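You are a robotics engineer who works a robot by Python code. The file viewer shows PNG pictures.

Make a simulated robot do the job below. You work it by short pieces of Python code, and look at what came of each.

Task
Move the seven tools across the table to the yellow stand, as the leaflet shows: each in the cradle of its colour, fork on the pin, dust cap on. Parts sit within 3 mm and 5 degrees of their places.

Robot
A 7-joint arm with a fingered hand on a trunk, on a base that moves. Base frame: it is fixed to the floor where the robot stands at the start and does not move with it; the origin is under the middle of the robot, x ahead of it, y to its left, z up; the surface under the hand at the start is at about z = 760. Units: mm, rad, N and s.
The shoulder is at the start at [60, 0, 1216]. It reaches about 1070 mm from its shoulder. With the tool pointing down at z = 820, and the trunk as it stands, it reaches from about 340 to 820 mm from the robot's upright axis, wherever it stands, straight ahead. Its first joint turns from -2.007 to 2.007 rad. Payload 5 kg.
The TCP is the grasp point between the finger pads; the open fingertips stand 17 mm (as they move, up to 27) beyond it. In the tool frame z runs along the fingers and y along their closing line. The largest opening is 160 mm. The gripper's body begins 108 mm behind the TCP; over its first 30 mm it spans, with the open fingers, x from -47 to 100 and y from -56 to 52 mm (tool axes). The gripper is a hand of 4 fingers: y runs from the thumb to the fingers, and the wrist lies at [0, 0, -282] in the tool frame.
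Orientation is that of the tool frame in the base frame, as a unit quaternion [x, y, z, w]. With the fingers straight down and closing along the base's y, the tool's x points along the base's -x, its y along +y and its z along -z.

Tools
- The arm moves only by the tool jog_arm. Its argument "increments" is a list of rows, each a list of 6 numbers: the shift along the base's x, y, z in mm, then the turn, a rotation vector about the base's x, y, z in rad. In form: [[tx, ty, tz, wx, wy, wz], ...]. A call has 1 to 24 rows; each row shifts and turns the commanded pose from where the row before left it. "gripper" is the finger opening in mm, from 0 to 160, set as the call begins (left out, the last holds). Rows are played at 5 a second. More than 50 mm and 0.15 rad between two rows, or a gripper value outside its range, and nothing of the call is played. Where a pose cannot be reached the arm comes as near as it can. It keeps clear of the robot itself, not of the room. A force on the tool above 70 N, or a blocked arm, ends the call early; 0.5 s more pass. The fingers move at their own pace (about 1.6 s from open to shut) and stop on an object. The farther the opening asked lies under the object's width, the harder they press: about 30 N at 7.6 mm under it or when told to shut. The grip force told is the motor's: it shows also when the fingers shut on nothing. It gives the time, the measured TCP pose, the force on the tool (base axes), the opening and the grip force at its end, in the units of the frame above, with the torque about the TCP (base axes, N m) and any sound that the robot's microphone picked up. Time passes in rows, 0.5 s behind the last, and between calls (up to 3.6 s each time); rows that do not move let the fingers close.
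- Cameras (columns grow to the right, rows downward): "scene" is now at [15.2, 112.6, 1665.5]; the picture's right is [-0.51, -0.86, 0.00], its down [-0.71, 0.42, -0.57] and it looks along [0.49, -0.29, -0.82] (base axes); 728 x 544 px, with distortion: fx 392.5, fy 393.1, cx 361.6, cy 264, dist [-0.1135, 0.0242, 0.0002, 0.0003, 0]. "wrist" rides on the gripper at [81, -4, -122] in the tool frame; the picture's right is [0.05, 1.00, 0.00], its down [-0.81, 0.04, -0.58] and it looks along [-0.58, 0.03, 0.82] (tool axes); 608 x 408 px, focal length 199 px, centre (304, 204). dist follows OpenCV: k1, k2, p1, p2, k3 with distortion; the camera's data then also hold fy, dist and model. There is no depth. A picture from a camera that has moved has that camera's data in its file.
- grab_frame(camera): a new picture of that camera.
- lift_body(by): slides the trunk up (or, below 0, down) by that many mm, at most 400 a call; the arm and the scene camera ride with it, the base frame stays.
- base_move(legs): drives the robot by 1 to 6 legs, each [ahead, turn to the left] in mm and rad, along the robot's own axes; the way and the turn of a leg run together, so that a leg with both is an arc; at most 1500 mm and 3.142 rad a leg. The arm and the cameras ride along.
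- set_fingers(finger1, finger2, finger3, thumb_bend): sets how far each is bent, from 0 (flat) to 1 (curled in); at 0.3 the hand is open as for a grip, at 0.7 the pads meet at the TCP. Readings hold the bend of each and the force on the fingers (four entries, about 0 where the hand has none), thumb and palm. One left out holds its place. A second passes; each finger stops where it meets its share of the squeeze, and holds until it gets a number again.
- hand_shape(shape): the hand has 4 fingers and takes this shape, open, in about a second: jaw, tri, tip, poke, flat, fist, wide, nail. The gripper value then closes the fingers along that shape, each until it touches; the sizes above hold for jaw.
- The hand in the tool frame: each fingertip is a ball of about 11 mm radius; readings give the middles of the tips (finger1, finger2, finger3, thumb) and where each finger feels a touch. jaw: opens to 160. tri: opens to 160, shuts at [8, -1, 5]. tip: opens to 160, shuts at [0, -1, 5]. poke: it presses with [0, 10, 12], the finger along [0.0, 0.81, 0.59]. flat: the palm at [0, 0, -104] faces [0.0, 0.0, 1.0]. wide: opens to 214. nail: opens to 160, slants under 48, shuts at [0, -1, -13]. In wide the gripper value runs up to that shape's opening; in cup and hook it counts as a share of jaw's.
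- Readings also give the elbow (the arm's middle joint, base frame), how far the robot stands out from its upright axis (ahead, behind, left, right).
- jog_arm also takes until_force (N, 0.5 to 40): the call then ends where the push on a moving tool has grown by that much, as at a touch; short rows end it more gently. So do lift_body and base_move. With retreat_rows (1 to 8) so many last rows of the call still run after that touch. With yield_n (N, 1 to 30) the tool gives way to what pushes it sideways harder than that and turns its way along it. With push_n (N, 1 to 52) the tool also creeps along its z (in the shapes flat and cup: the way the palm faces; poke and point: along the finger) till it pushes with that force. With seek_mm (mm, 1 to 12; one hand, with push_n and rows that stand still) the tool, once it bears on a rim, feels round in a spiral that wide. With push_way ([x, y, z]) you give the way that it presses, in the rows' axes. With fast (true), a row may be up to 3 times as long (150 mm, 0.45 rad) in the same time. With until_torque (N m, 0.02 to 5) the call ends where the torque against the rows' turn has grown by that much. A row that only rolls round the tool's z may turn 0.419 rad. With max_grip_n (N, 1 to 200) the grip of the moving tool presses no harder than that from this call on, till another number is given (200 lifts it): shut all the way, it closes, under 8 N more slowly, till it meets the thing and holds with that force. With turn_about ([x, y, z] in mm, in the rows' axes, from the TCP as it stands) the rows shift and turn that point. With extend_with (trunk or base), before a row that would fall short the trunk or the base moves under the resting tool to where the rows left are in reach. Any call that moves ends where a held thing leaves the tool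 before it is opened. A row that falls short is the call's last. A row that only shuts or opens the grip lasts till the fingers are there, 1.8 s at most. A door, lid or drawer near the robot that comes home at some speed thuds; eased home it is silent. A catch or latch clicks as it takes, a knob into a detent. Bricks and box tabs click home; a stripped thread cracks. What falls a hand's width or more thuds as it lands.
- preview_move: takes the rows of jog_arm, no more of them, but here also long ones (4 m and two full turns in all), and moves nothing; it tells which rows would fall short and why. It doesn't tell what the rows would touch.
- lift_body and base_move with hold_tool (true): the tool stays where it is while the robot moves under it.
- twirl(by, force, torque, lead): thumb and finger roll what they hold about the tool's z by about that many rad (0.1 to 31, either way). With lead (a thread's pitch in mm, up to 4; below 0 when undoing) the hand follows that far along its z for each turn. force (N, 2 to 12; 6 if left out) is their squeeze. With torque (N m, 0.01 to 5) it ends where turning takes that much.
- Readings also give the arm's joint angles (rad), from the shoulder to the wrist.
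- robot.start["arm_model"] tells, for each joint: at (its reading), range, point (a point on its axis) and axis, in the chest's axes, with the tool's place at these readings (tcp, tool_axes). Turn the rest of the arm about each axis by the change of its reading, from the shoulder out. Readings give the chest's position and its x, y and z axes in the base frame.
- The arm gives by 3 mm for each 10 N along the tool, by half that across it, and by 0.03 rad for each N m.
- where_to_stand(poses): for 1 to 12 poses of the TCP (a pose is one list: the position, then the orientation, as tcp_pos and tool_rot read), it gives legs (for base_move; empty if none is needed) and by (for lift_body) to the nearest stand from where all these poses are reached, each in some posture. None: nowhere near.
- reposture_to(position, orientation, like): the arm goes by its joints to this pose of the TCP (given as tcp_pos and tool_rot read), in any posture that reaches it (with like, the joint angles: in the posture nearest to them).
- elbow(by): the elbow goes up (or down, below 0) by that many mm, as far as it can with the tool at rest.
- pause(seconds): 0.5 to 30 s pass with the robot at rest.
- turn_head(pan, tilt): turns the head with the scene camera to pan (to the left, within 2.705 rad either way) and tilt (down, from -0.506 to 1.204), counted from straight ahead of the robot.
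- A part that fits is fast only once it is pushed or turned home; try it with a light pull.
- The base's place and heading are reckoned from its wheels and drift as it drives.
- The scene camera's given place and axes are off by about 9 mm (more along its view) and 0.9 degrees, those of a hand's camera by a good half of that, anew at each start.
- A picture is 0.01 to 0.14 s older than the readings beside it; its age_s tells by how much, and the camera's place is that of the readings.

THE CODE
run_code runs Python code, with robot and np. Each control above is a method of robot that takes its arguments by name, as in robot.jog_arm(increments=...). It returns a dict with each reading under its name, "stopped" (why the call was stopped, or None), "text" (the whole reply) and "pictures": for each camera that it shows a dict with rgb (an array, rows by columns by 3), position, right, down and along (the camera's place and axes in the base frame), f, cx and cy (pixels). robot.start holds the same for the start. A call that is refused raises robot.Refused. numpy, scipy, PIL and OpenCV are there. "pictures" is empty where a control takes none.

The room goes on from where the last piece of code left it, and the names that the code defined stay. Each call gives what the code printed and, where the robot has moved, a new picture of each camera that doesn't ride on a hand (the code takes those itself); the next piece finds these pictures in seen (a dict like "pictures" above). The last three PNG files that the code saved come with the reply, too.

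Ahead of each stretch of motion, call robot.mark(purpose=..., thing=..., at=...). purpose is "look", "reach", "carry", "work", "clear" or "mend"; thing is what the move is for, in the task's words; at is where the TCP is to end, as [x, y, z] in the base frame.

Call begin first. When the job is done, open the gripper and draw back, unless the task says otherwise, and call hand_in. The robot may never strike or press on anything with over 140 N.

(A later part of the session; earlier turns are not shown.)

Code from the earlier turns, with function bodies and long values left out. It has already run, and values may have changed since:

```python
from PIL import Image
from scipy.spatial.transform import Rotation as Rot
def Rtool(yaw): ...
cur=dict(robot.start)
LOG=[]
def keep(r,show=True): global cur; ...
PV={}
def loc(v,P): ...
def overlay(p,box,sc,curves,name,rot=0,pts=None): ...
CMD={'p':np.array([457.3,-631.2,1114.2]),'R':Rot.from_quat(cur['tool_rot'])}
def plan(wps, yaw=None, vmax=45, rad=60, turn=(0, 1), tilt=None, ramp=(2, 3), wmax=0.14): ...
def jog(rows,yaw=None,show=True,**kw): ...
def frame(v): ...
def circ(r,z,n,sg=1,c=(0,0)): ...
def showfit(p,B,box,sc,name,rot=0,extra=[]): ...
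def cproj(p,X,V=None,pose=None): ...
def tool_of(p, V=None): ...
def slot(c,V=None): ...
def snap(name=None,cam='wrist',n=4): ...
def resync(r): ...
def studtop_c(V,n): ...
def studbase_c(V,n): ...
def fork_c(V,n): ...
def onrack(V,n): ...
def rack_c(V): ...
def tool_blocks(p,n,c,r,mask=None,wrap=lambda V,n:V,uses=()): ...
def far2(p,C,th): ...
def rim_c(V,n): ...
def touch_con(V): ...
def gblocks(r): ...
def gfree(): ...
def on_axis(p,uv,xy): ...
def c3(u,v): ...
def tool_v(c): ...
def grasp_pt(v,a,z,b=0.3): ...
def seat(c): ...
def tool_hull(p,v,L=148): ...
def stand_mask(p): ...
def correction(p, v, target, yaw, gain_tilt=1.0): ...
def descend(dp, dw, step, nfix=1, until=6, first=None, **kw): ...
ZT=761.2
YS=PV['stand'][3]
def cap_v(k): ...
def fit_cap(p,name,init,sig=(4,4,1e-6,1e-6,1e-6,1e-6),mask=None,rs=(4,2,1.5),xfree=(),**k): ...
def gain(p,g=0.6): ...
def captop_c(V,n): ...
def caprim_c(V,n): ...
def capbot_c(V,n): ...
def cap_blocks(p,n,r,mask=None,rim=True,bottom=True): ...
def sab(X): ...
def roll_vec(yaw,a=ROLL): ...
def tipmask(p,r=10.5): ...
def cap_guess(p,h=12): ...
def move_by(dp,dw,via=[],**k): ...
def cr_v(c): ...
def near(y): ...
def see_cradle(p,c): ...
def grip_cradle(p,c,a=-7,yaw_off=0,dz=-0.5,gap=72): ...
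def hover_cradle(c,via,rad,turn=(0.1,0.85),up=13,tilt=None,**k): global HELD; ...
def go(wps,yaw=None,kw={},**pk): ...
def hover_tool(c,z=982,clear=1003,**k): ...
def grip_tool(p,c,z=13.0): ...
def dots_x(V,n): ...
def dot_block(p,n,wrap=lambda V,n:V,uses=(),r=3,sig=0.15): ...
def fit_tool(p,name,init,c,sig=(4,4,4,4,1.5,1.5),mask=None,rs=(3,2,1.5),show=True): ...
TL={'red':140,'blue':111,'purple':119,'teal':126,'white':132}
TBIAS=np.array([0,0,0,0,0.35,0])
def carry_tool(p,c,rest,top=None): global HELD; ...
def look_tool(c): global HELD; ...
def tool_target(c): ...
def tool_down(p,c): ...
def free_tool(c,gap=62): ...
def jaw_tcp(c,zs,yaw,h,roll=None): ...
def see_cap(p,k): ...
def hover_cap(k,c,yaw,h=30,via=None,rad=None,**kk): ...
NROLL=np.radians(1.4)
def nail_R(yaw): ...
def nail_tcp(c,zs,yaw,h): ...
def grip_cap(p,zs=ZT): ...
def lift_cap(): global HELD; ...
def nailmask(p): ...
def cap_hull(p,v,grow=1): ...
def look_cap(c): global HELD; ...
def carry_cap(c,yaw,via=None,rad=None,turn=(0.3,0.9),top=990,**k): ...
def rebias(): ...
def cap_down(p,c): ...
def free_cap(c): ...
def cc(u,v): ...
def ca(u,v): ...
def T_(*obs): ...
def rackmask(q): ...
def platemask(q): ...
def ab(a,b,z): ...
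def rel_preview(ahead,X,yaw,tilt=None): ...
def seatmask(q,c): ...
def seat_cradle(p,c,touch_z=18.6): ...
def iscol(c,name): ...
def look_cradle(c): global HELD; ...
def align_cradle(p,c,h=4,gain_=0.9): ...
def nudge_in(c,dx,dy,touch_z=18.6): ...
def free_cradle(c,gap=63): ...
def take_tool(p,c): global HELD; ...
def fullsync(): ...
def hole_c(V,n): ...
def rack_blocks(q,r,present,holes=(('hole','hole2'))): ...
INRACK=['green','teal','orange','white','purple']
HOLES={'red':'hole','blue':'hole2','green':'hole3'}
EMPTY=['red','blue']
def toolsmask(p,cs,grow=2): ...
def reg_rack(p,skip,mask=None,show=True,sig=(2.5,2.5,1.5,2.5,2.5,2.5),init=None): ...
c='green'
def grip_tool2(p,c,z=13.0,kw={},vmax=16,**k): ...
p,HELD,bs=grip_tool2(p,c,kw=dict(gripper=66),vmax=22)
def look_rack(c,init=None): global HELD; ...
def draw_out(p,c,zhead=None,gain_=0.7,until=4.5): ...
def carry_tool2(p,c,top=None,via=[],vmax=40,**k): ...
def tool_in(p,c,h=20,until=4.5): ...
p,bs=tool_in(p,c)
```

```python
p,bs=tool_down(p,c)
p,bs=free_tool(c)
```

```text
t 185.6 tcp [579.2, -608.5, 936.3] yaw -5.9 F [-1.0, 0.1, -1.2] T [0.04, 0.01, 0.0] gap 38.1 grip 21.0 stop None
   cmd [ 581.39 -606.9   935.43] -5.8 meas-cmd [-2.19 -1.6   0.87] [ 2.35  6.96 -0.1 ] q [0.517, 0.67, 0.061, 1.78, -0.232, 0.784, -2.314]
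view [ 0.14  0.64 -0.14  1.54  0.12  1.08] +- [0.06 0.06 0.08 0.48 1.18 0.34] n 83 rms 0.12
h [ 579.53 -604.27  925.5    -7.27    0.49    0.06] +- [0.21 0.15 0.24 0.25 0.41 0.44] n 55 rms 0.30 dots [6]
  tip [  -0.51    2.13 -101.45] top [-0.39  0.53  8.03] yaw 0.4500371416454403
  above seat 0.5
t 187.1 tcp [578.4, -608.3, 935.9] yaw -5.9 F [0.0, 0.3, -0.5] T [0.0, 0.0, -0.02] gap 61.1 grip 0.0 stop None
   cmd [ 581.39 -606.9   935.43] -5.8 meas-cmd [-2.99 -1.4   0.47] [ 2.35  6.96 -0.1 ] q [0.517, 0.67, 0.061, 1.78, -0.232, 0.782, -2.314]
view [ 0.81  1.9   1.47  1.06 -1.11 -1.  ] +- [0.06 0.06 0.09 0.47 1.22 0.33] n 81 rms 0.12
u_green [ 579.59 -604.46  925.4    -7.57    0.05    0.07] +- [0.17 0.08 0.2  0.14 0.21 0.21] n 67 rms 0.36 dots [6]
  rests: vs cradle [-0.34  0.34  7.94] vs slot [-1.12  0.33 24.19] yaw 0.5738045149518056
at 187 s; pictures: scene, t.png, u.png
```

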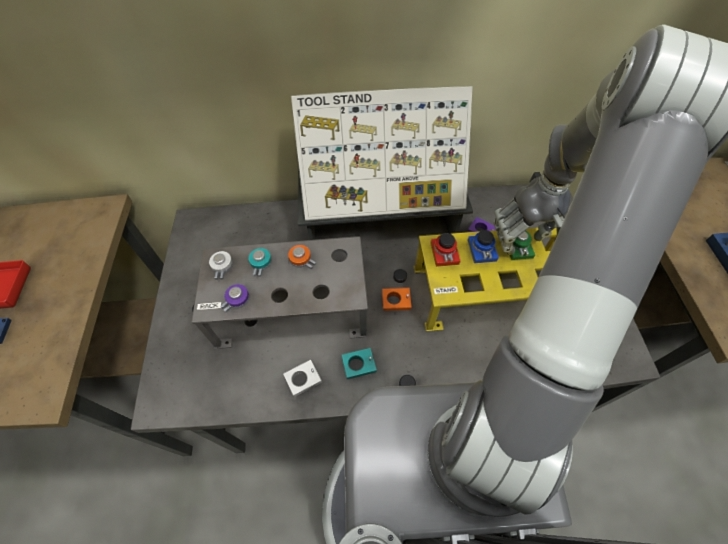

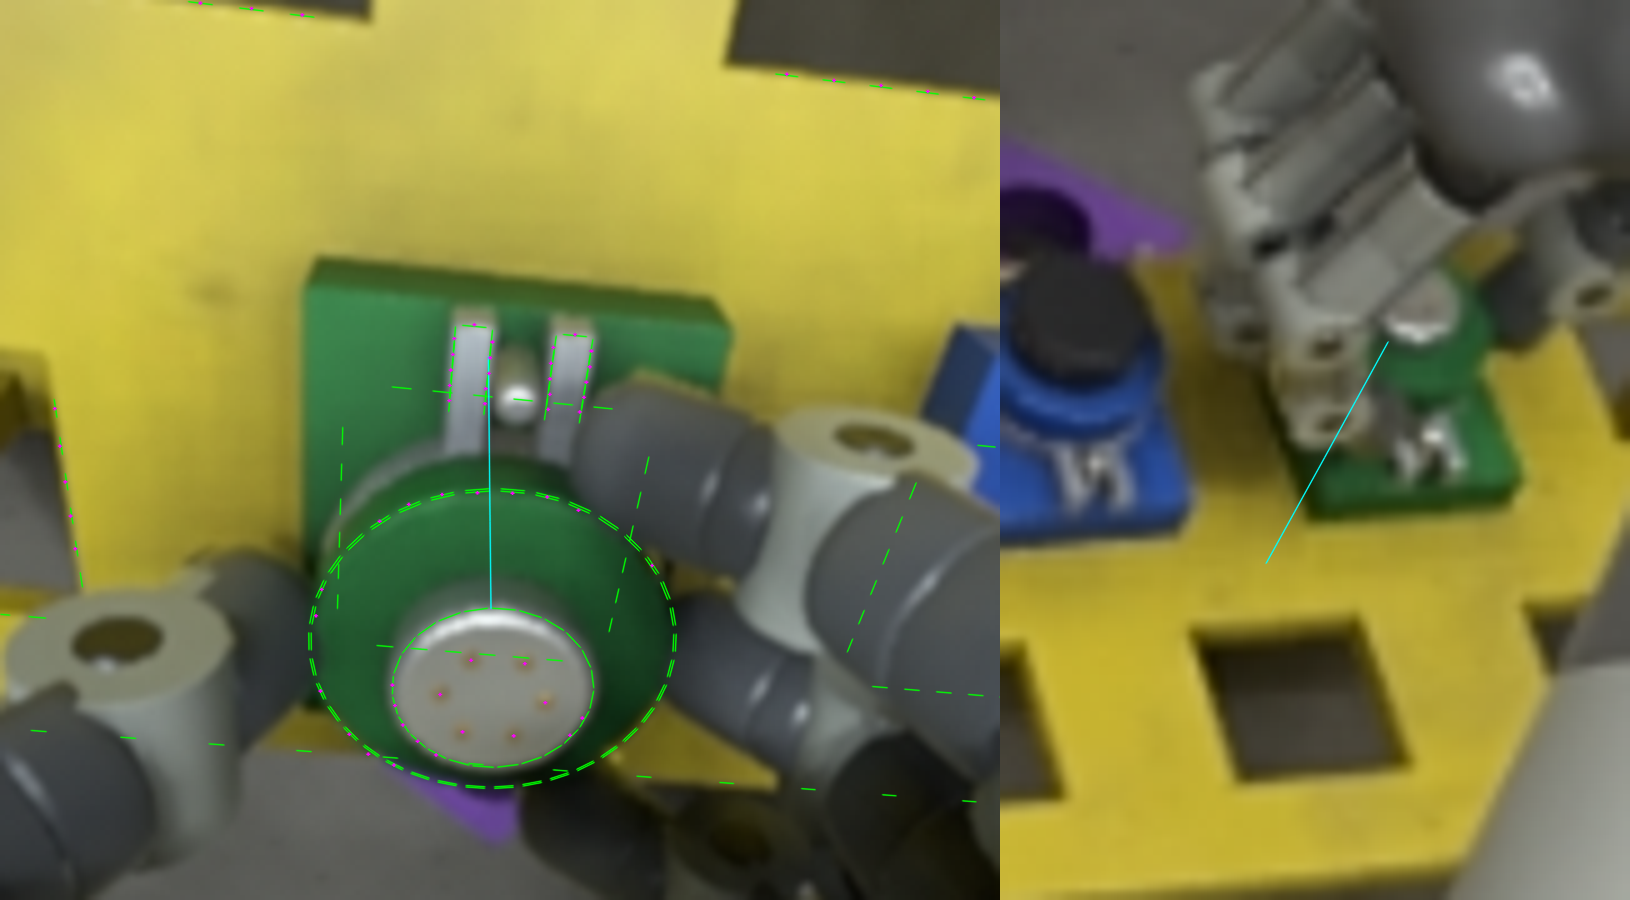

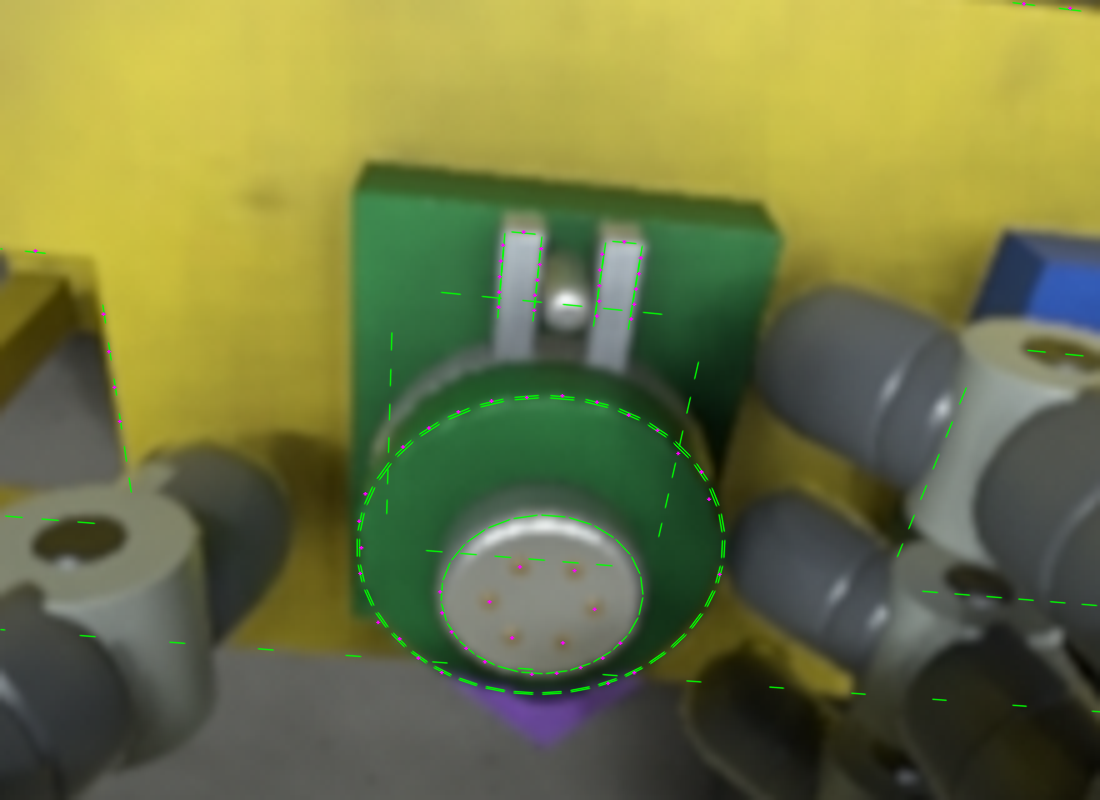

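```python
LEAN=np.radians(4.5)
def nail_tilt(yaw): return roll_vec(yaw,NROLL)+np.array([np.sin(yaw),-np.cos(yaw),0])*LEAN
def nail_R(yaw): return Rot.from_rotvec(nail_tilt(yaw))*Rtool(yaw)
def carry_cap(c,yaw,via=None,rad=None,turn=(0.3,0.9),top=990,**k):
    u=PV['u_'+c]; R=nail_R(yaw); T=np.array([u[0],u[1],u[2]+20.3+8])-R.as_matrix()@HELD[0]
    via=via if via is not None else [(CMD['p'][0],CMD['p'][1],top)]
    r=go(via+[(T[0],T[1],top),T],yaw=yaw,tilt=nail_tilt(yaw),rad=rad or [70,30],turn=turn,vmax=k.pop('vmax',38),**k); print('  touch',r.get('touch'))
    return look_cap(c)
yG=np.radians(YS-90); T=nail_tcp(cap_v('G'),ZT,yG,35); print(T,sab(T),sab(cap_v('G')),nail_R(yG).as_matrix())
save=dict(CMD); CMD['p']=CMD['p']+[0,0,65]
G_=sab(cap_v('G')); via=[ab(G_[0],G_[1]+30,1012),ab(G_[0],G_[1]+8,850)]
rows,_=plan(via+[T,T-[0,0,36]],yG,vmax=62,rad=[55,30,5],turn=(0.05,.72),tilt=nail_tilt(yG),wmax=.2); CMD.update(save)
print(len(rows)); print(robot.preview_move(increments=([[0,0,65,0,0,0]]+[rows[i:i+2].sum(0).tolist() for i in range(0,len(rows),2)]))['text'])
for l in LOG:
    if l['finger_gap']<50 and l['fingertips'][1][2]<-5: print(l['t'],l['tcp_pos'],l['finger_gap'],l['fingertips'],l['finger forces'])
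```

```text
[666.67 221.65 795.27] [  15.98  783.26 -105.94] [  14.46  784.28 -140.02] [[ 0.14  0.99  0.01]
 [ 0.99 -0.14 -0.08]
 [-0.08  0.02 -1.  ]]
21
every row is in reach
fingertips at the last pose, as now bent (base frame): [[710.0, 243.0, 752.0], [706.0, 214.0, 755.0], [701.0, 184.0, 757.0], [621.0, 226.0, 755.0]]
60.7 [535.8, -386.7, 924.8] 48.1 [[30.3, 123.6, -13.4], [-0.2, 33.6, -11.7], [-29.6, 125.0, -14.7], [0.2, -35.5, -14.4]] [0.0, 0.1, 0.0, 0.1, 0.0, 0.0]
61.9 [537.5, -384.6, 903.4] 48.1 [[30.3, 123.6, -13.4], [-0.2, 33.6, -11.7], [-29.6, 125.0, -14.7], [0.2, -35.5, -14.4]] [0.0, 0.1, 0.1, 0.0, 0.0, 0.0]
62.7 [537.2, -384.6, 901.4] 48.1 [[30.3, 123.6, -13.4], [-0.2, 33.6, -11.7], [-29.6, 125.0, -14.7], [0.2, -35.5, -14.4]] [0.0, 0.1, 0.1, 0.0, 0.0, 0.0]
64.8 [537.7, -384.7, 900.5] 33.5 [[29.7, 98.8, 3.2], [-0.7, 26.2, -12.5], [-29.7, 100.4, 2.7], [-0.1, -29.8, -13.6]] [0.0, 5.3, 0.1, 0.0, 5.7, 0.0]
67.0 [535.5, -384.4, 961.6] 33.0 [[30.2, 97.5, 4.2], [-0.7, 26.2, -12.5], [-30.0, 95.7, 4.0], [-0.1, -29.8, -13.6]] [0.0, 4.9, 0.0, 0.1, 4.9, 0.0]
69.3 [606.6, -417.8, 953.8] 33.0 [[30.2, 97.5, 4.2], [-0.7, 26.2, -12.5], [-30.0, 95.7, 4.0], [-0.1, -29.8, -13.6]] [0.1, 4.9, 0.0, 0.0, 4.9, 0.0]
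70.9 [607.7, -417.8, 937.9] 33.0 [[30.2, 97.5, 4.2], [-0.7, 26.2, -12.5], [-30.0, 95.7, 4.0], [-0.1, -29.8, -13.6]] [0.0, 5.3, 0.1, 0.1, 5.0, 0.1]
71.4 [608.1, -416.6, 935.4] 33.3 [[30.2, 97.5, 4.2], [-0.7, 26.2, -12.5], [-30.0, 95.7, 4.0], [-0.6, -29.7, -15.6]] [0.0, 6.3, 0.0, 0.0, 5.6, 0.1]
73.9 [607.1, -416.5, 975.2] 48.2 [[30.4, 124.1, -13.7], [0.1, 33.6, -12.6], [-30.4, 122.2, -12.4], [-0.1, -36.3, -13.2]] [0.0, 0.0, 0.0, 0.1, 0.1, 0.1]
122.9 [329.2, -478.4, 796.3] 48.0 [[30.0, 124.4, -13.7], [0.7, 33.2, -12.3], [-30.6, 122.5, -12.4], [0.0, -35.3, -13.2]] [0.0, 0.0, 0.1, 0.1, 0.1, 0.1]
125.8 [329.1, -476.6, 759.1] 47.4 [[29.8, 125.6, -15.5], [-0.2, 34.2, -11.3], [-29.7, 125.1, -14.5], [0.5, -36.2, -14.6]] [0.1, 0.0, 0.0, 0.0, 0.5, 0.0]
127.5 [329.5, -475.0, 760.5] 34.7 [[29.4, 111.5, -4.9], [1.0, 26.8, -12.2], [-29.8, 112.0, -5.1], [0.1, -28.9, -14.7]] [2.7, 4.1, 3.0, 0.1, 4.6, 0.1]
129.0 [328.4, -476.4, 794.7] 33.5 [[29.2, 94.0, 5.3], [1.0, 26.8, -12.2], [-30.4, 99.9, 3.4], [0.1, -28.9, -14.7]] [0.0, 4.7, 0.0, 0.1, 4.8, 0.0]
132.5 [592.0, -509.4, 946.9] 33.2 [[29.2, 94.0, 5.3], [1.0, 26.8, -12.2], [-29.8, 95.4, 4.8], [0.1, -28.9, -14.7]] [0.1, 4.3, 0.0, 0.0, 4.3, 0.0]
134.1 [593.9, -511.4, 935.4] 33.2 [[29.2, 94.0, 5.3], [1.0, 26.8, -12.2], [-29.8, 95.4, 4.8], [0.1, -28.9, -14.7]] [0.0, 4.5, 0.0, 0.1, 4.5, 0.1]
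136.6 [592.4, -513.1, 981.1] 47.6 [[30.9, 124.0, -15.2], [0.0, 34.7, -12.2], [-30.4, 124.2, -15.4], [-0.4, -35.6, -14.2]] [0.1, 0.0, 0.1, 0.0, 0.0, 0.1]
at 187 s; pictures: scene
```

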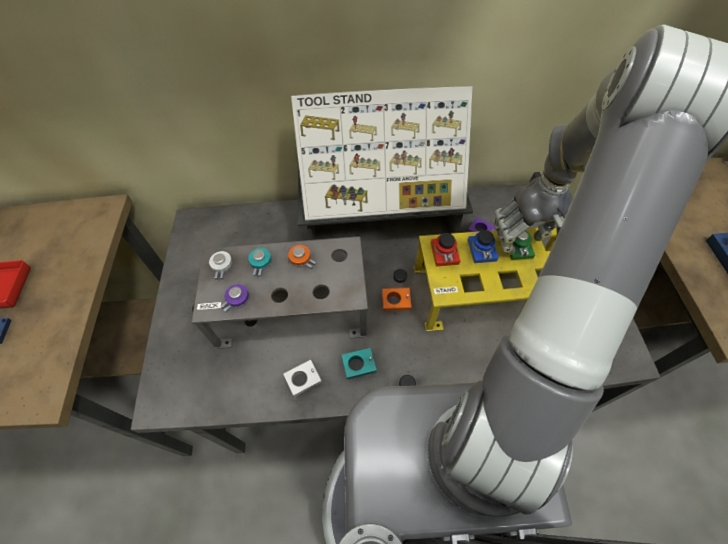

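```python
def leave_tool(c,to=1000):
    y=CMD['R'].as_matrix()[:,1]*1.5; h=to-CMD['p'][2]
    robot.mark(purpose='clear',thing=c+' tool',at=list(CMD['p']+[0,0,h]))
    return jog([[y[0],y[1],h*.08,0,0,0],[0,0,h*.22,0,0,0],[0,0,h*.3,0,0,0],[0,0,h*.26,0,0,0],[0,0,h*.14,0,0,0]])
leave_tool('green')
robot.mark(purpose='reach',thing='dust cap for the green tool',at=list(T-[0,0,35]))
keep(robot.hand_shape(shape='nail'))
r=go(via+[T],yaw=yG,rad=[55,30],turn=(0.05,.72),tilt=nail_tilt(yG),kw=dict(gripper=47),vmax=50)
print(r['fingertips'])
p=snap(n=6); bs=see_cap(p,'G'); showfit(p,bs,(0,0,608,408),2.2,'w.png')
```

```text
t 188.5 tcp [580.0, -607.3, 999.6] yaw -5.7 F [0.3, -0.2, -0.6] T [-0.02, -0.01, 0.0] gap 61.6 grip 0.1 stop None
   cmd [ 581.54 -605.41 1000.  ] -5.8 meas-cmd [-1.54 -1.89 -0.4 ] [0.11 3.06 1.86] q [0.522, 0.56, 0.072, 1.77, -0.267, 0.922, -2.353]
t 189.4 tcp [580.0, -607.2, 999.3] yaw -5.9 F [-0.3, 0.0, 0.0] T [0.02, -0.02, 0.04] gap 159.7 grip 0.1 stop None
t 194.6 tcp [664.5, 219.5, 793.5] yaw -98.0 F [0.7, 0.3, 0.3] T [-0.01, 0.01, 0.03] gap 48.3 grip 0.1 stop None
   cmd [666.67 221.65 795.27] -98.2 meas-cmd [-2.17 -2.15 -1.77] [-0.32  3.4   3.22] q [-1.023, 1.353, -0.133, 0.819, -0.251, 1.203, 0.562]
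[[29.0, 124.7, -15.0], [-0.3, 33.6, -11.6], [-29.5, 125.1, -14.5], [-0.1, -38.3, -14.1]]
h [663.82 224.71 761.2    0.     0.     0.  ] +- [0.06 0.06 0.   0.   0.   0.  ] n 58 rms 0.41
  vs map [-1.5   1.84]
at 195 s; pictures: scene, w.png
```

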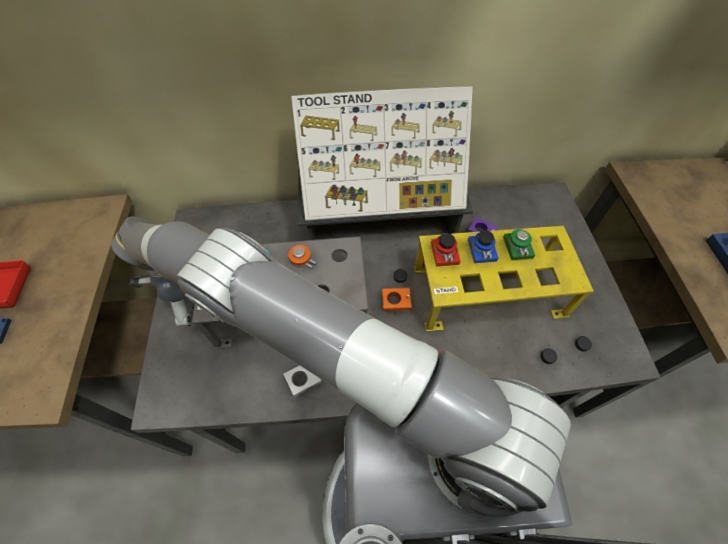

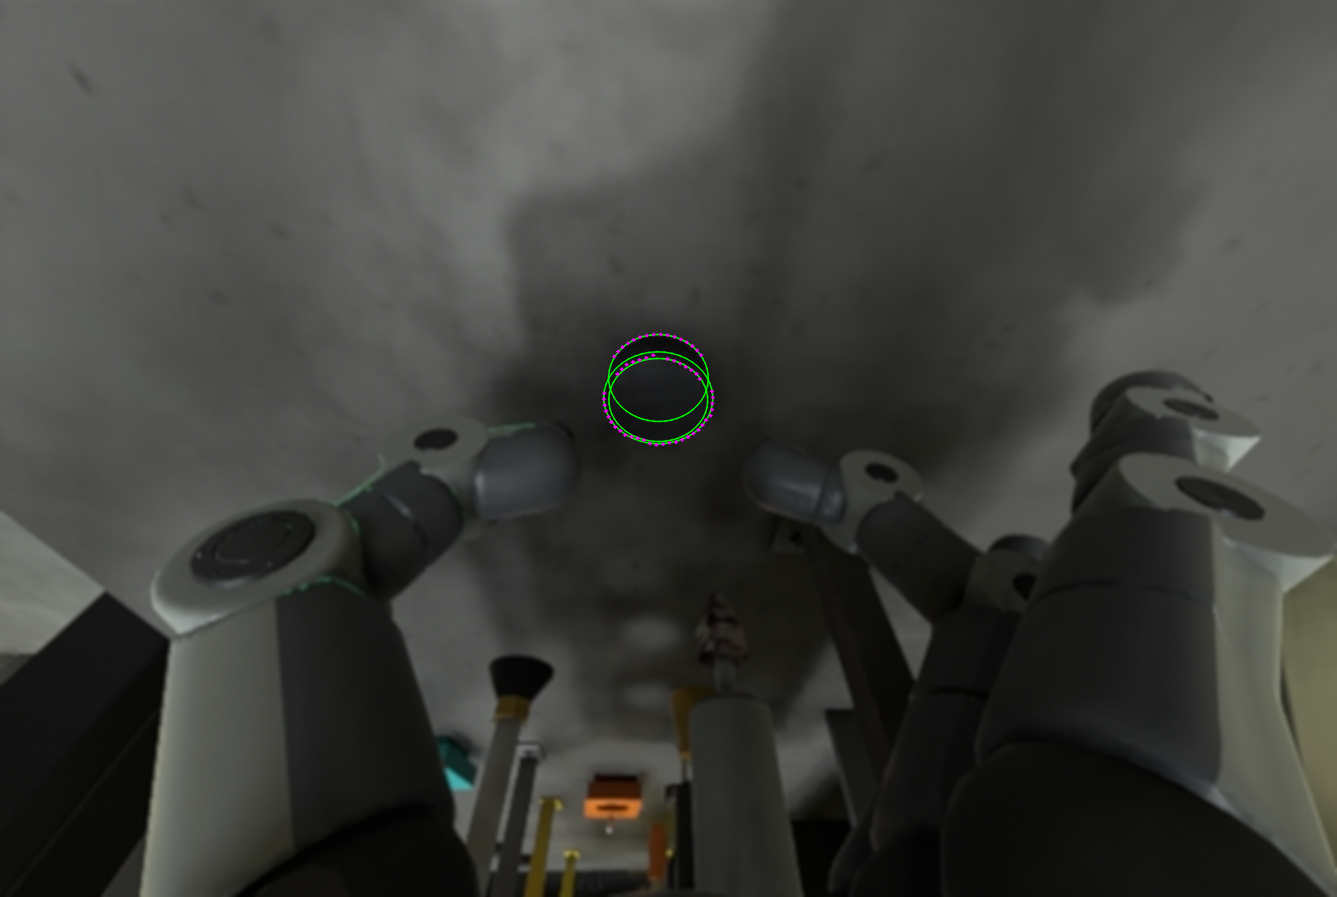

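```python
pG=p
p,HELD,bs=grip_cap(p); pG2=p
assert cur['touch'][1] and cur['touch'][3] and 31<cur['finger_gap']<38
u=PV['u_green']; robot.mark(purpose='carry',thing='dust cap for the green tool',at=[u[0],u[1],936])
p,bs=lift_cap(); rebias(); showfit(p,bs,(200,100,420,270),5,'k.png'); pG3=p
```

```text
down [664.3, 223.1, 759.4] [-0.2, -0.8, 2.0] NO TOUCH [None, None, None, [7.7, -28.4, -1.7]]
  shut [664.3, 222.0, 759.8] [1.2, -0.2, 2.8] 34.1 [2.4, 3.6, 0.3, 0.1, 4.1, 0.1] 
  touch [[31.4, 116.7, 0.1], [0.2, 18.9, -12.2], None, [-0.2, -20.4, -12.5]] 
  tips [[29.9, 117.9, -9.5], [-0.1, 27.0, -12.1], [-30.0, 113.1, -5.4], [-0.6, -28.5, -14.6]]
h [665.22 223.27 760.58   0.    -2.26  -1.01] +- [0.09 0.23 0.22 0.   0.39 0.6 ] n 48 rms 0.59
  held [-0.56  0.02 -1.7 ]
t 200.0 tcp [663.7, 222.1, 793.2] yaw -98.2 F [0.9, -0.5, -0.1] T [0.01, 0.01, 0.01] gap 34.0 grip 6.1 stop None
   cmd [666.2  223.58 796.8 ] -98.3 meas-cmd [-2.5  -1.48 -3.6 ] [-3.11  3.49  1.33] q [-1.028, 1.358, -0.136, 0.808, -0.255, 1.213, 0.565]
  touch [None, [0.3, 19.3, -12.8], None, [0.3, -18.5, -13.8]] 
  tips [[29.6, 98.6, 3.5], [-0.1, 27.0, -12.1], [-29.4, 96.1, 3.5], [-0.6, -28.5, -14.6]] [0.0, 4.6, 0.1, 0.0, 4.6, 0.1]
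h [663.1  222.34 795.17  -0.06  -3.14   0.71] +- [0.09 0.27 0.26 0.   0.41 0.59] n 51 rms 0.37
  held [-1.25  0.26 -0.96]
at 200 s; pictures: scene, k.png
```

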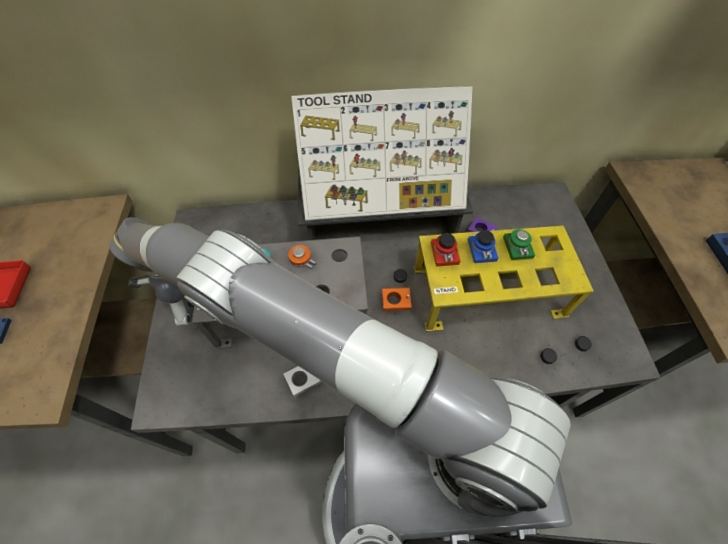

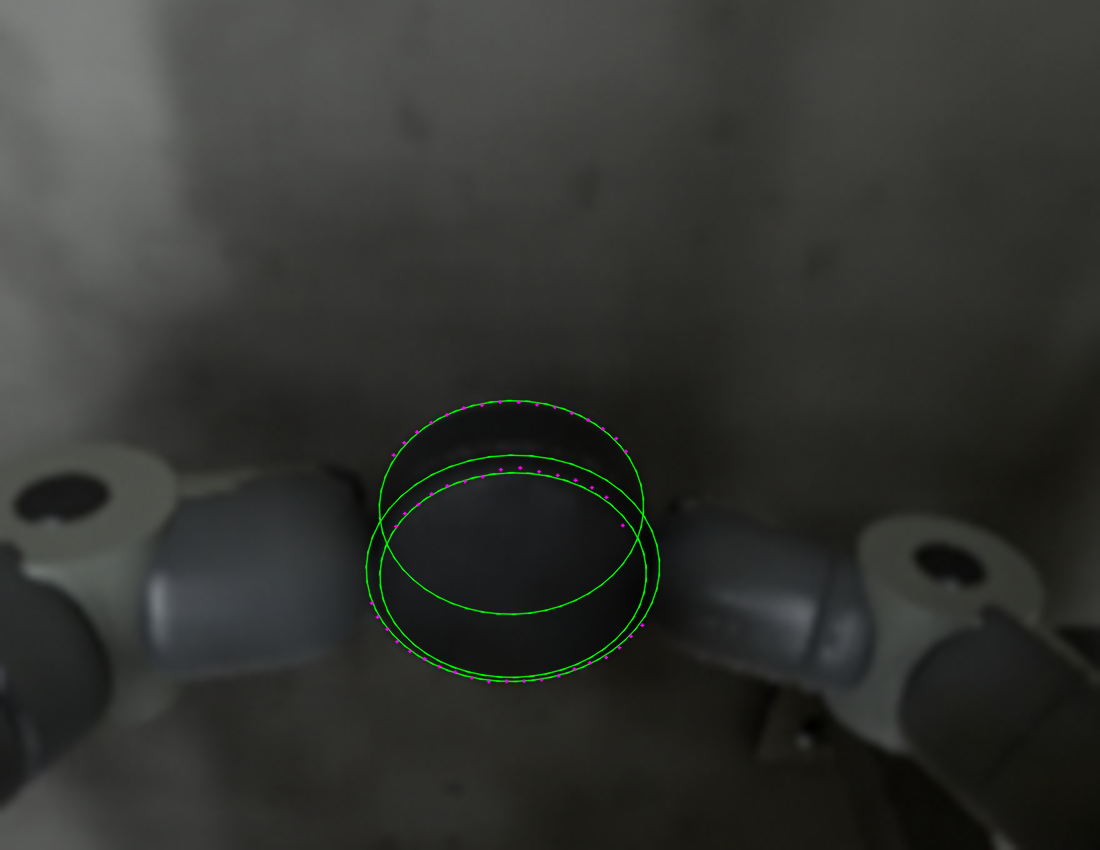

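```python
c='green'
p,bs=carry_cap(c,np.radians(YS-60),via=[ab(G_[0],G_[1]+8,850),ab(G_[0],G_[1]+32,1002)],rad=[30,55,30],turn=(0.35,0.9),top=998,vmax=39)
```

```text
t 203.6 tcp [628.1, -125.7, 1000.7] yaw -88.7 F [-0.3, 0.9, 0.6] T [-0.01, 0.02, -0.02] gap 34.0 grip 6.1 stop None
   cmd [ 629.39 -127.31 1000.22] -88.6 meas-cmd [-1.29  1.61  0.48] [ 5.24 -0.92 -0.9 ] q [-0.656, 0.483, -0.162, 1.911, -0.229, 0.871, 0.065]
t 206.9 tcp [577.1, -604.6, 949.9] yaw -68.3 F [-0.4, -0.5, -0.5] T [0.0, -0.03, -0.01] gap 34.0 grip 5.7 stop None
   cmd [ 578.93 -603.46  952.64] -68.2 meas-cmd [-1.83 -1.14 -2.74] [-2.57  0.15 -1.18] q [0.34, 0.611, -0.126, 1.854, -0.094, 0.702, -1.269]
  touch [None, [0.5, 18.6, -12.7], None, [-0.2, -18.5, -14.3]]
view [ 1.11  0.01  0.3  -1.82 -1.05 -0.87] +- [0.09 0.1  0.1  0.72 0.96 0.57] n 75 rms 0.28
h [ 579.56 -604.44  952.37   30.03   -1.12   -2.25] +- [0.13 0.22 0.23 0.   0.41 0.48] n 54 rms 0.42
u2 [ 579.84 -603.57  925.39   -6.92    0.04    0.07] +- [0.14 0.22 0.19 0.33 0.1  0.1 ] n 28 rms 0.24 dots []
  held [-1.37  0.59 -0.81] touch mid [  0.15   0.05 -13.5 ] cap-stud [-0.03  0.02 26.97] [-0.28 -0.87 26.98]
at 207 s; pictures: scene, k.png
```

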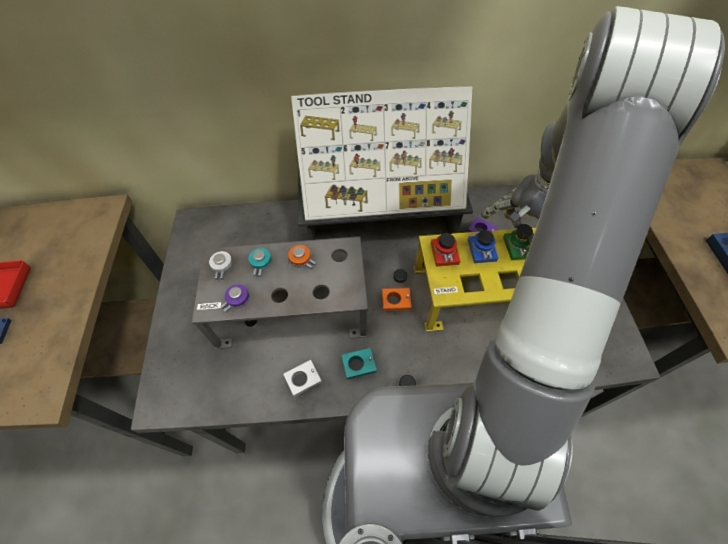

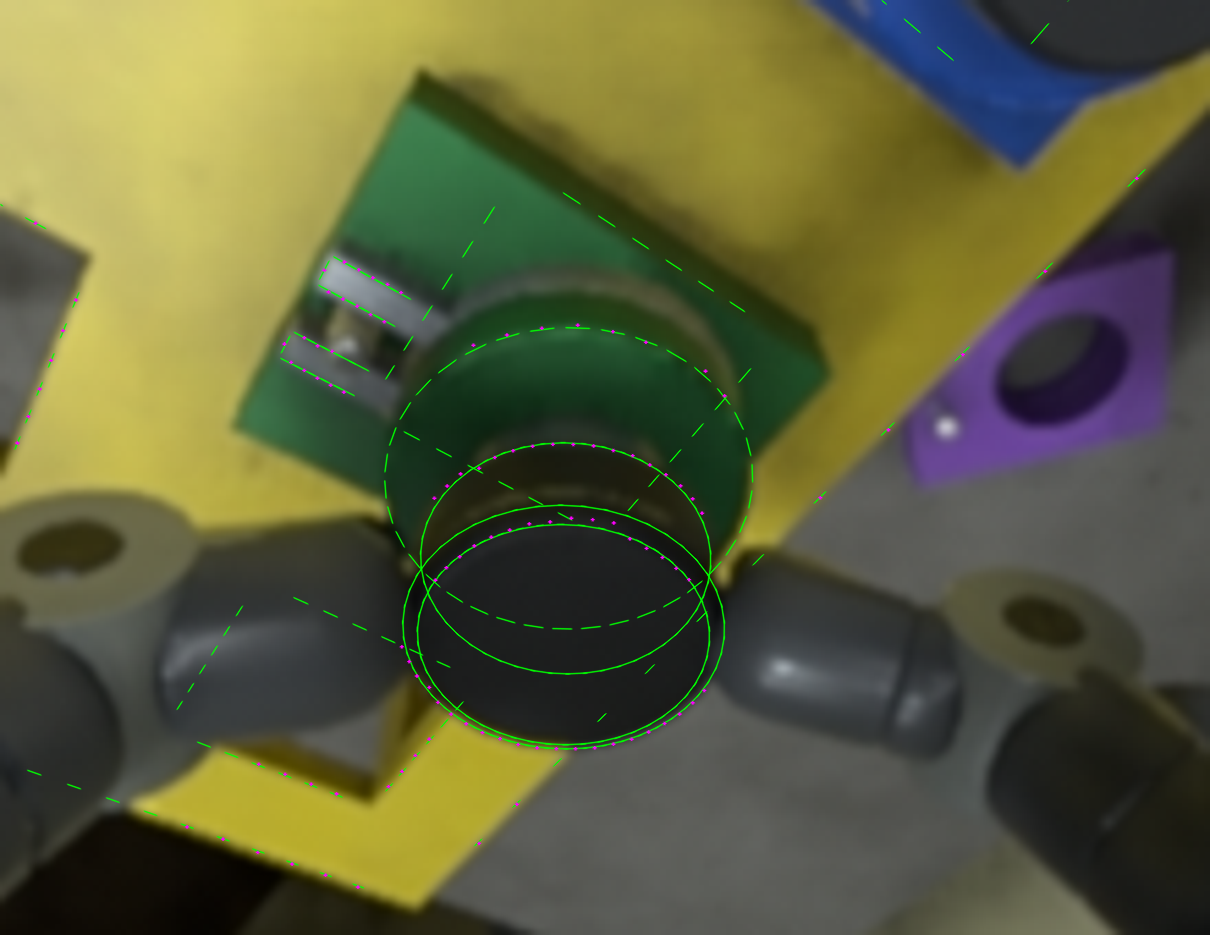

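```python
p,bs=cap_down(p,c)
p,bs=free_cap(c)
```

```text
down [578.4, -603.0, 935.5] [-1.0, -1.6, 0.4] None
view [ 0.38  0.19  0.57 -1.73 -0.59 -1.32] +- [0.08 0.1  0.09 0.64 0.86 0.53] n 73 rms 0.27
h [ 580.96 -604.51  938.2    29.97   -6.05   -3.58] +- [0.13 0.22 0.22 0.   0.44 0.55] n 50 rms 0.26
u2 [ 579.77 -603.43  925.34   -7.28    0.03    0.06] +- [0.13 0.24 0.19 0.35 0.1  0.1 ] n 23 rms 0.45 dots []
  held [-2.3   0.6  -1.74] touch mid [ -0.2    0.35 -13.1 ] cap-stud [ 1.37 -0.05 12.79] [ 1.2  -1.08 12.85]
  above collar 0.6
t 211.2 tcp [579.6, -603.1, 981.2] yaw -68.3 F [0.2, 0.2, -0.5] T [-0.01, 0.02, -0.03] gap 47.7 grip 0.0 stop None
   cmd [ 579.14 -602.86  981.87] -68.2 meas-cmd [ 0.46 -0.24 -0.67] [-2.57  0.15 -1.18] q [0.332, 0.557, -0.131, 1.848, -0.124, 0.768, -1.274]
view [ 0.85 -0.08 -0.01 -1.71 -1.2   0.66] +- [0.13 0.11 0.11 0.88 1.14 0.57] n 89 rms 0.20
q_green [ 580.5  -604.35  936.52    0.     -0.4    -1.07] +- [0.16 0.25 0.36 0.   0.58 0.69] n 57 rms 0.35
u2 [ 579.9  -603.67  925.36   -7.1     0.03    0.07] +- [0.13 0.24 0.29 0.34 0.1  0.1 ] n 32 rms 0.37 dots []
  cap-tool [ 0.61 -0.68 11.16] cap-slot [-0.2   0.44 35.3 ]
at 211 s; pictures: scene, k.png, q.png
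```

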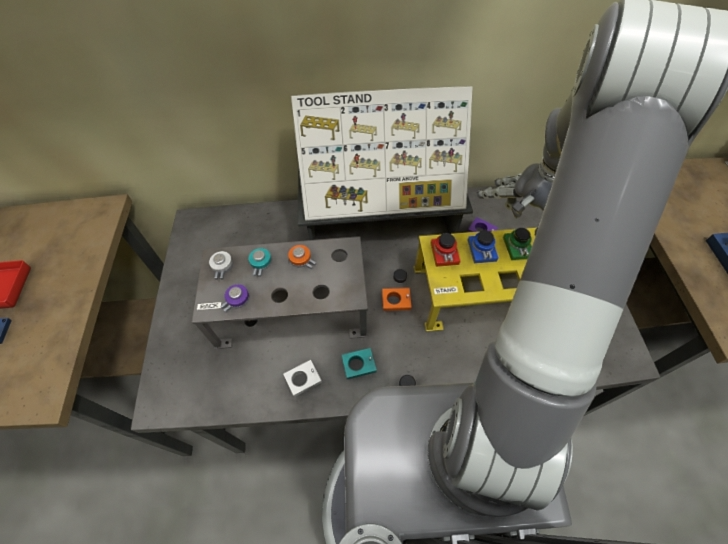

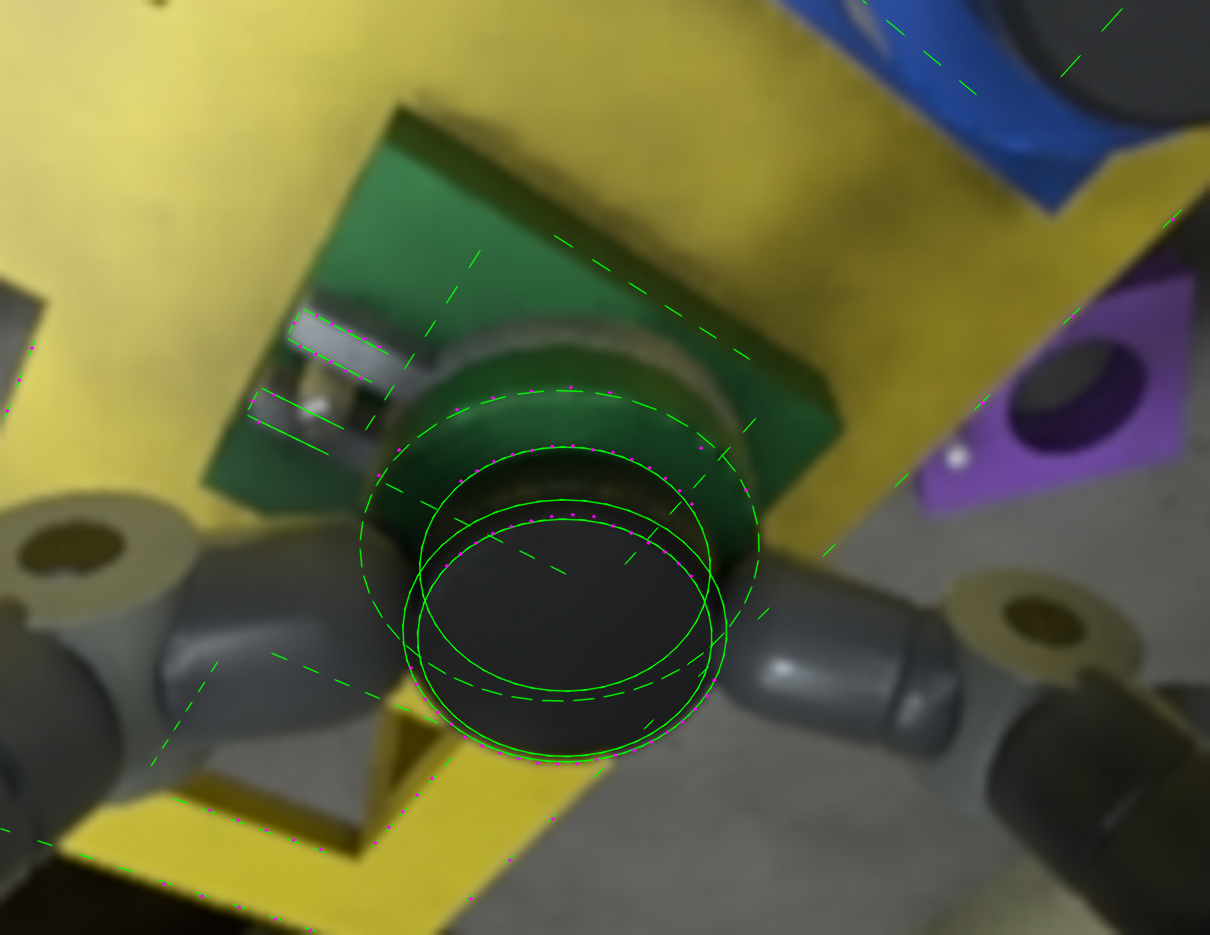

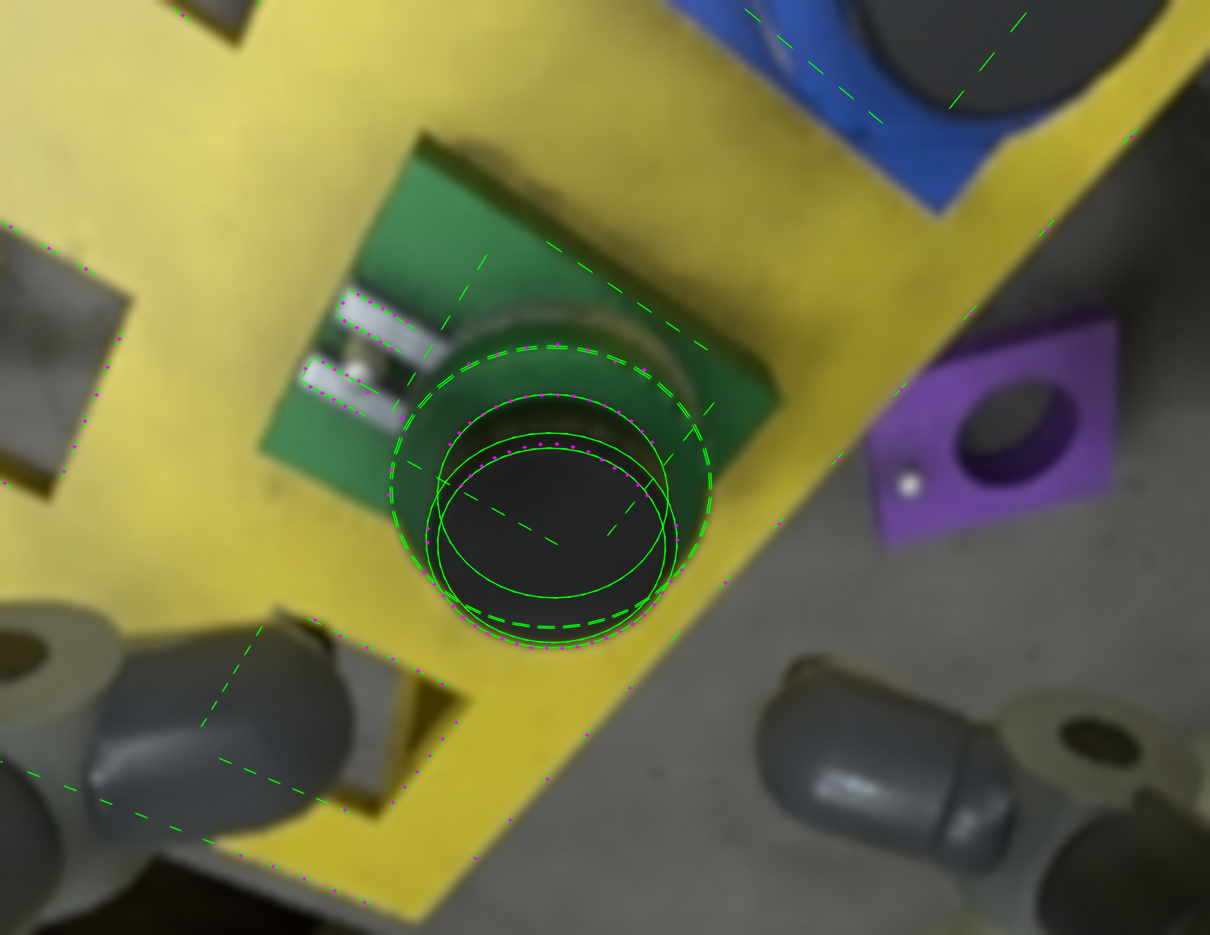

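```python
ims=[]
for q in (pG,pG2):
    g_=dict(q); g_['rgb']=(255*np.clip(q['rgb']/255*1.9,0,1)**.8).astype(np.uint8)
    cs=[]
    for c_,col in (('purple',(255,0,255)),('white',(255,255,255)),('teal',(0,255,255)),('orange',(255,160,0))):
        v=tool_v(c_); L=TL[c_]+7.5
        cs.append((cproj(q,loc(v,[[0,0,-z] for z in np.linspace(50,L,6)])),col))
        C=loc(v,circ(19,-L,24)[:,0]); cs.append((cproj(q,np.vstack([C,C[:1]])),col))
    ims.append(overlay(g_,(200,250,380,408),4.5,cs,None))
im=Image.new('RGB',(ims[0].width*2,ims[0].height)); im.paste(ims[0],(0,0)); im.paste(ims[1],(ims[0].width,0)); im.save('t.png')
```

```text
at 211 s; pictures: t.png
```

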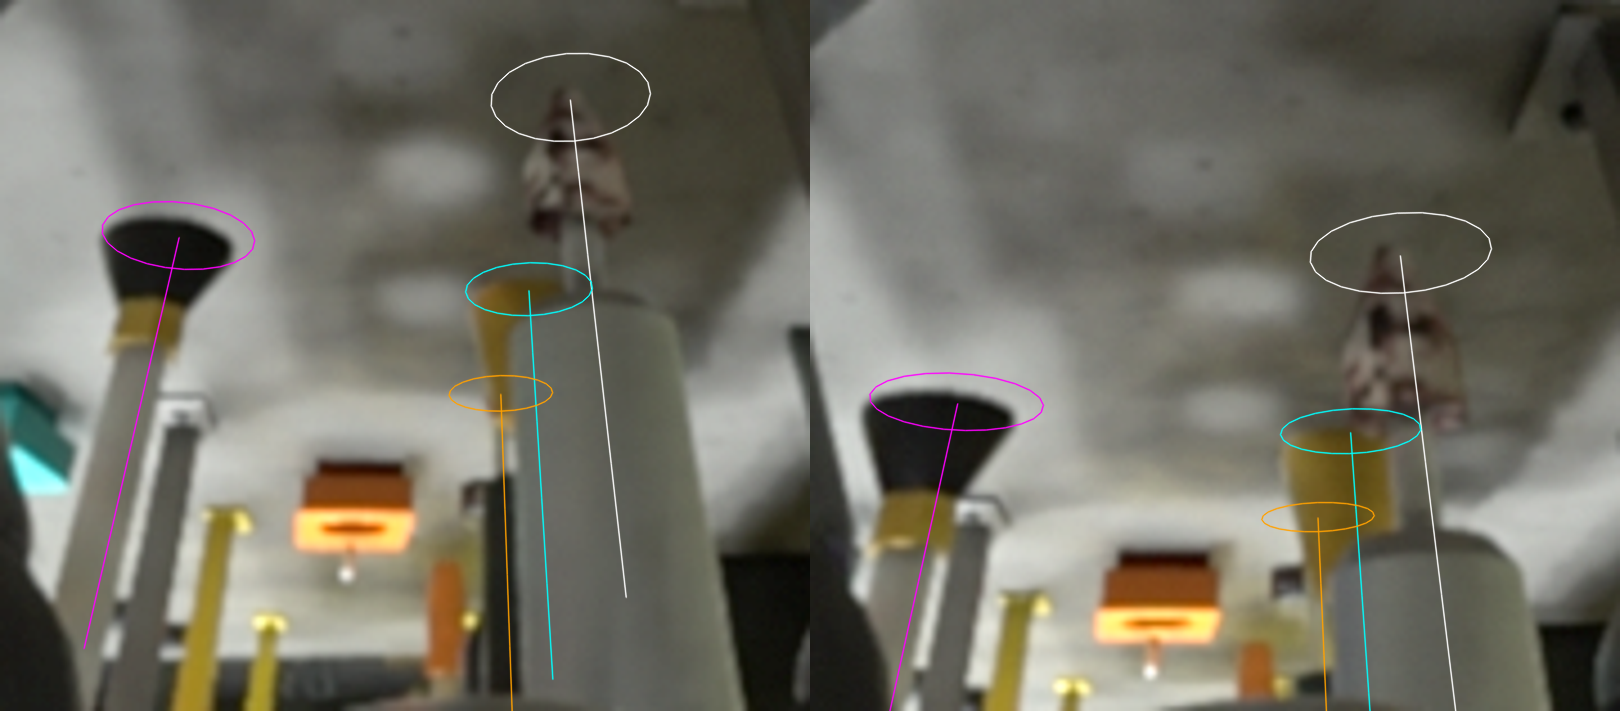

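```python
HD=np.array([np.cos(-0.196),np.sin(-0.196),0])
def chain(seq,shift=np.zeros(3),full=False):
    P=CMD['p'].copy(); R=CMD['R']; y0=CMD['yaw']; rows=[]; lab=[]
    for s in seq:
        X=np.array(s[0],float)+shift; y=np.radians(s[1]); tl=s[2] if len(s)>2 else np.zeros(3)
        n=max(1,int(np.ceil(abs(y-y0)/2.6)))
        for i in range(n):
            yy=y0+(y-y0)*(i+1)/n; R1=Rot.from_rotvec(tl)*Rtool(yy); X1=P+(X-P)/(n-i)
            rows.append([*(X1-P),*(R1*R.inv()).as_rotvec()]); P=X1; R=R1
        y0=y
    t=robot.preview_move(increments=np.array(rows).tolist())['text']
    return t if full else '\n'.join(l for l in t.split('\n') if not l.startswith('fingertips'))
def up(X,z): return [X[0],X[1],z]
print(robot.start['arm_model'] if False else [ (j['range']) for j in robot.start['arm_model']['joints']] if 'joints' in robot.start['arm_model'] else robot.start['arm_model'])
for back in (60,75,90):
    sh=HD*back; print('=== back',back)
    for nm,seq in {
     'teal+91':[(up(cr_v('teal'),1000),91),(up(cr_v('teal'),786),91),(up(cr_v('teal'),1005),91),(up(slot('teal'),1005),YS),(up(slot('teal'),918),YS)],
     'teal-89':[(up(cr_v('teal'),1000),-89),(up(cr_v('teal'),786),-89),(up(cr_v('teal'),1005),-89),(up(slot('teal'),1005),YS-180),(up(slot('teal'),918),YS-180)],
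     'white':[(up(cr_v('white'),1000),106),(up(cr_v('white'),786),106)],
     'orange':[(up(cr_v('orange'),1000),78),(up(cr_v('orange'),786),78)],
     'purple':[(up(cr_v('purple'),1000),42),(up(cr_v('purple'),786),42)],
     'purple-138':[(up(cr_v('purple'),1000),-138),(up(cr_v('purple'),786),-138)],
     'capC':[(up(cap_v('C'),1000),-30),(up(cap_v('C'),759),-30)],
     'wtool':[(up(tool_v('white'),1000),-12),(up(tool_v('white'),938),-12),(up(tool_v('white'),1130),-12)],
    }.items(): print(nm,chain(seq,sh)[:330])
```

```text
{'at': [0.6086, 0.33353, 0.00995, 1.79018, -0.33057, 1.19485, -2.49669], 'range': [[-1.95477, 1.95477], [-0.31416, 2.70526], [-2.56563, 2.56563], [0.03491, 2.56563], [-2.86234, 2.86234], [-2.86234, 2.86234], [-3.00197, 3.00197]], 'point': [[60.0, 0.0, -99.9], [59.9, 0.0, 0.1], [91.1, -21.7, 109.7], [194.7, -93.4, 352.7], [300.4, -165.4, 320.3], [488.5, -293.4, 179.9], [488.5, -293.3, 109.9]], 'axis': [[0.0, 0.0, -1.0], [0.5717, 0.8204, 0.0], [0.2686, -0.1872, 0.9449], [0.5641, 0.8257, 0.0032], [0.7037, -0.4786, -0.5251], [0.6925, 0.5208, -0.4992], [0.0009, 0.0006, -1.0]], 'slides': [False, False, False, False, False, False, False], 'tcp': [488.7, -293.2, -101.8], 'tool_axes': [[-1.0, 0.0001, -0.0009], [0.0001, 1.0, 0.0006], [0.0009, 0.0006, -1.0]]}
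=== back 60
teal+91 every row is in reach
teal-89 every row is in reach
white every row is in reach
orange every row is in reach
purple every row is in reach
purple-138 every row is in reach
capC would fall short: row 1, 2 (row 1: joint 4 at its end (1 is at the shoulder); short by 37.0 mm and 0.07 rad; another posture of the arm reaches the last pose; with extend_with the robot looks for a place from which the rows are in reach)
wtool every row is in reach
=== back 75
teal+91 every row is in reach
teal-89 every row is in reach
white every row is in reach
orange every row is in reach
purple would fall short: row 1 (row 1: joint 7 at its end (1 is at the shoulder); short by 4.0 mm and 0.035 rad; another posture of the arm reaches the last pose; with extend_with the robot looks for a place from which the rows are in reach)
purple-138 every row is in reach
capC would fall short: row 2 (row 2: joint 4 at its end (1 is at the shoulder); short by 242.0 mm and 0.0 rad; another posture of the arm reaches the last pose; with extend_with the robot looks for a place from which the rows are in reach)
wtool every row is in reach
=== back 90
teal+91 every row is in reach
teal-89 every row is in reach
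white every row is in reach
orange every row is in reach
purple would fall short: row 1, 2 (row 1: joint 7 at its end (1 is at the shoulder); short by 10.0 mm and 0.087 rad; the last pose is in reach with the trunk moved by -50.0 mm; with extend_with the robot looks for a place from which the rows are in reach)
purple-138 would fall short: row 2 (row 2: the arm is stretched; short by 11.0 mm and 0.0 rad; the last pose is in reach with the trunk moved by -50.0 mm; with extend_with the robot looks for a place from which the rows are in reach)
capC every row is in reach
wtool every row is in reach
at 211 s; pictures: scene
```

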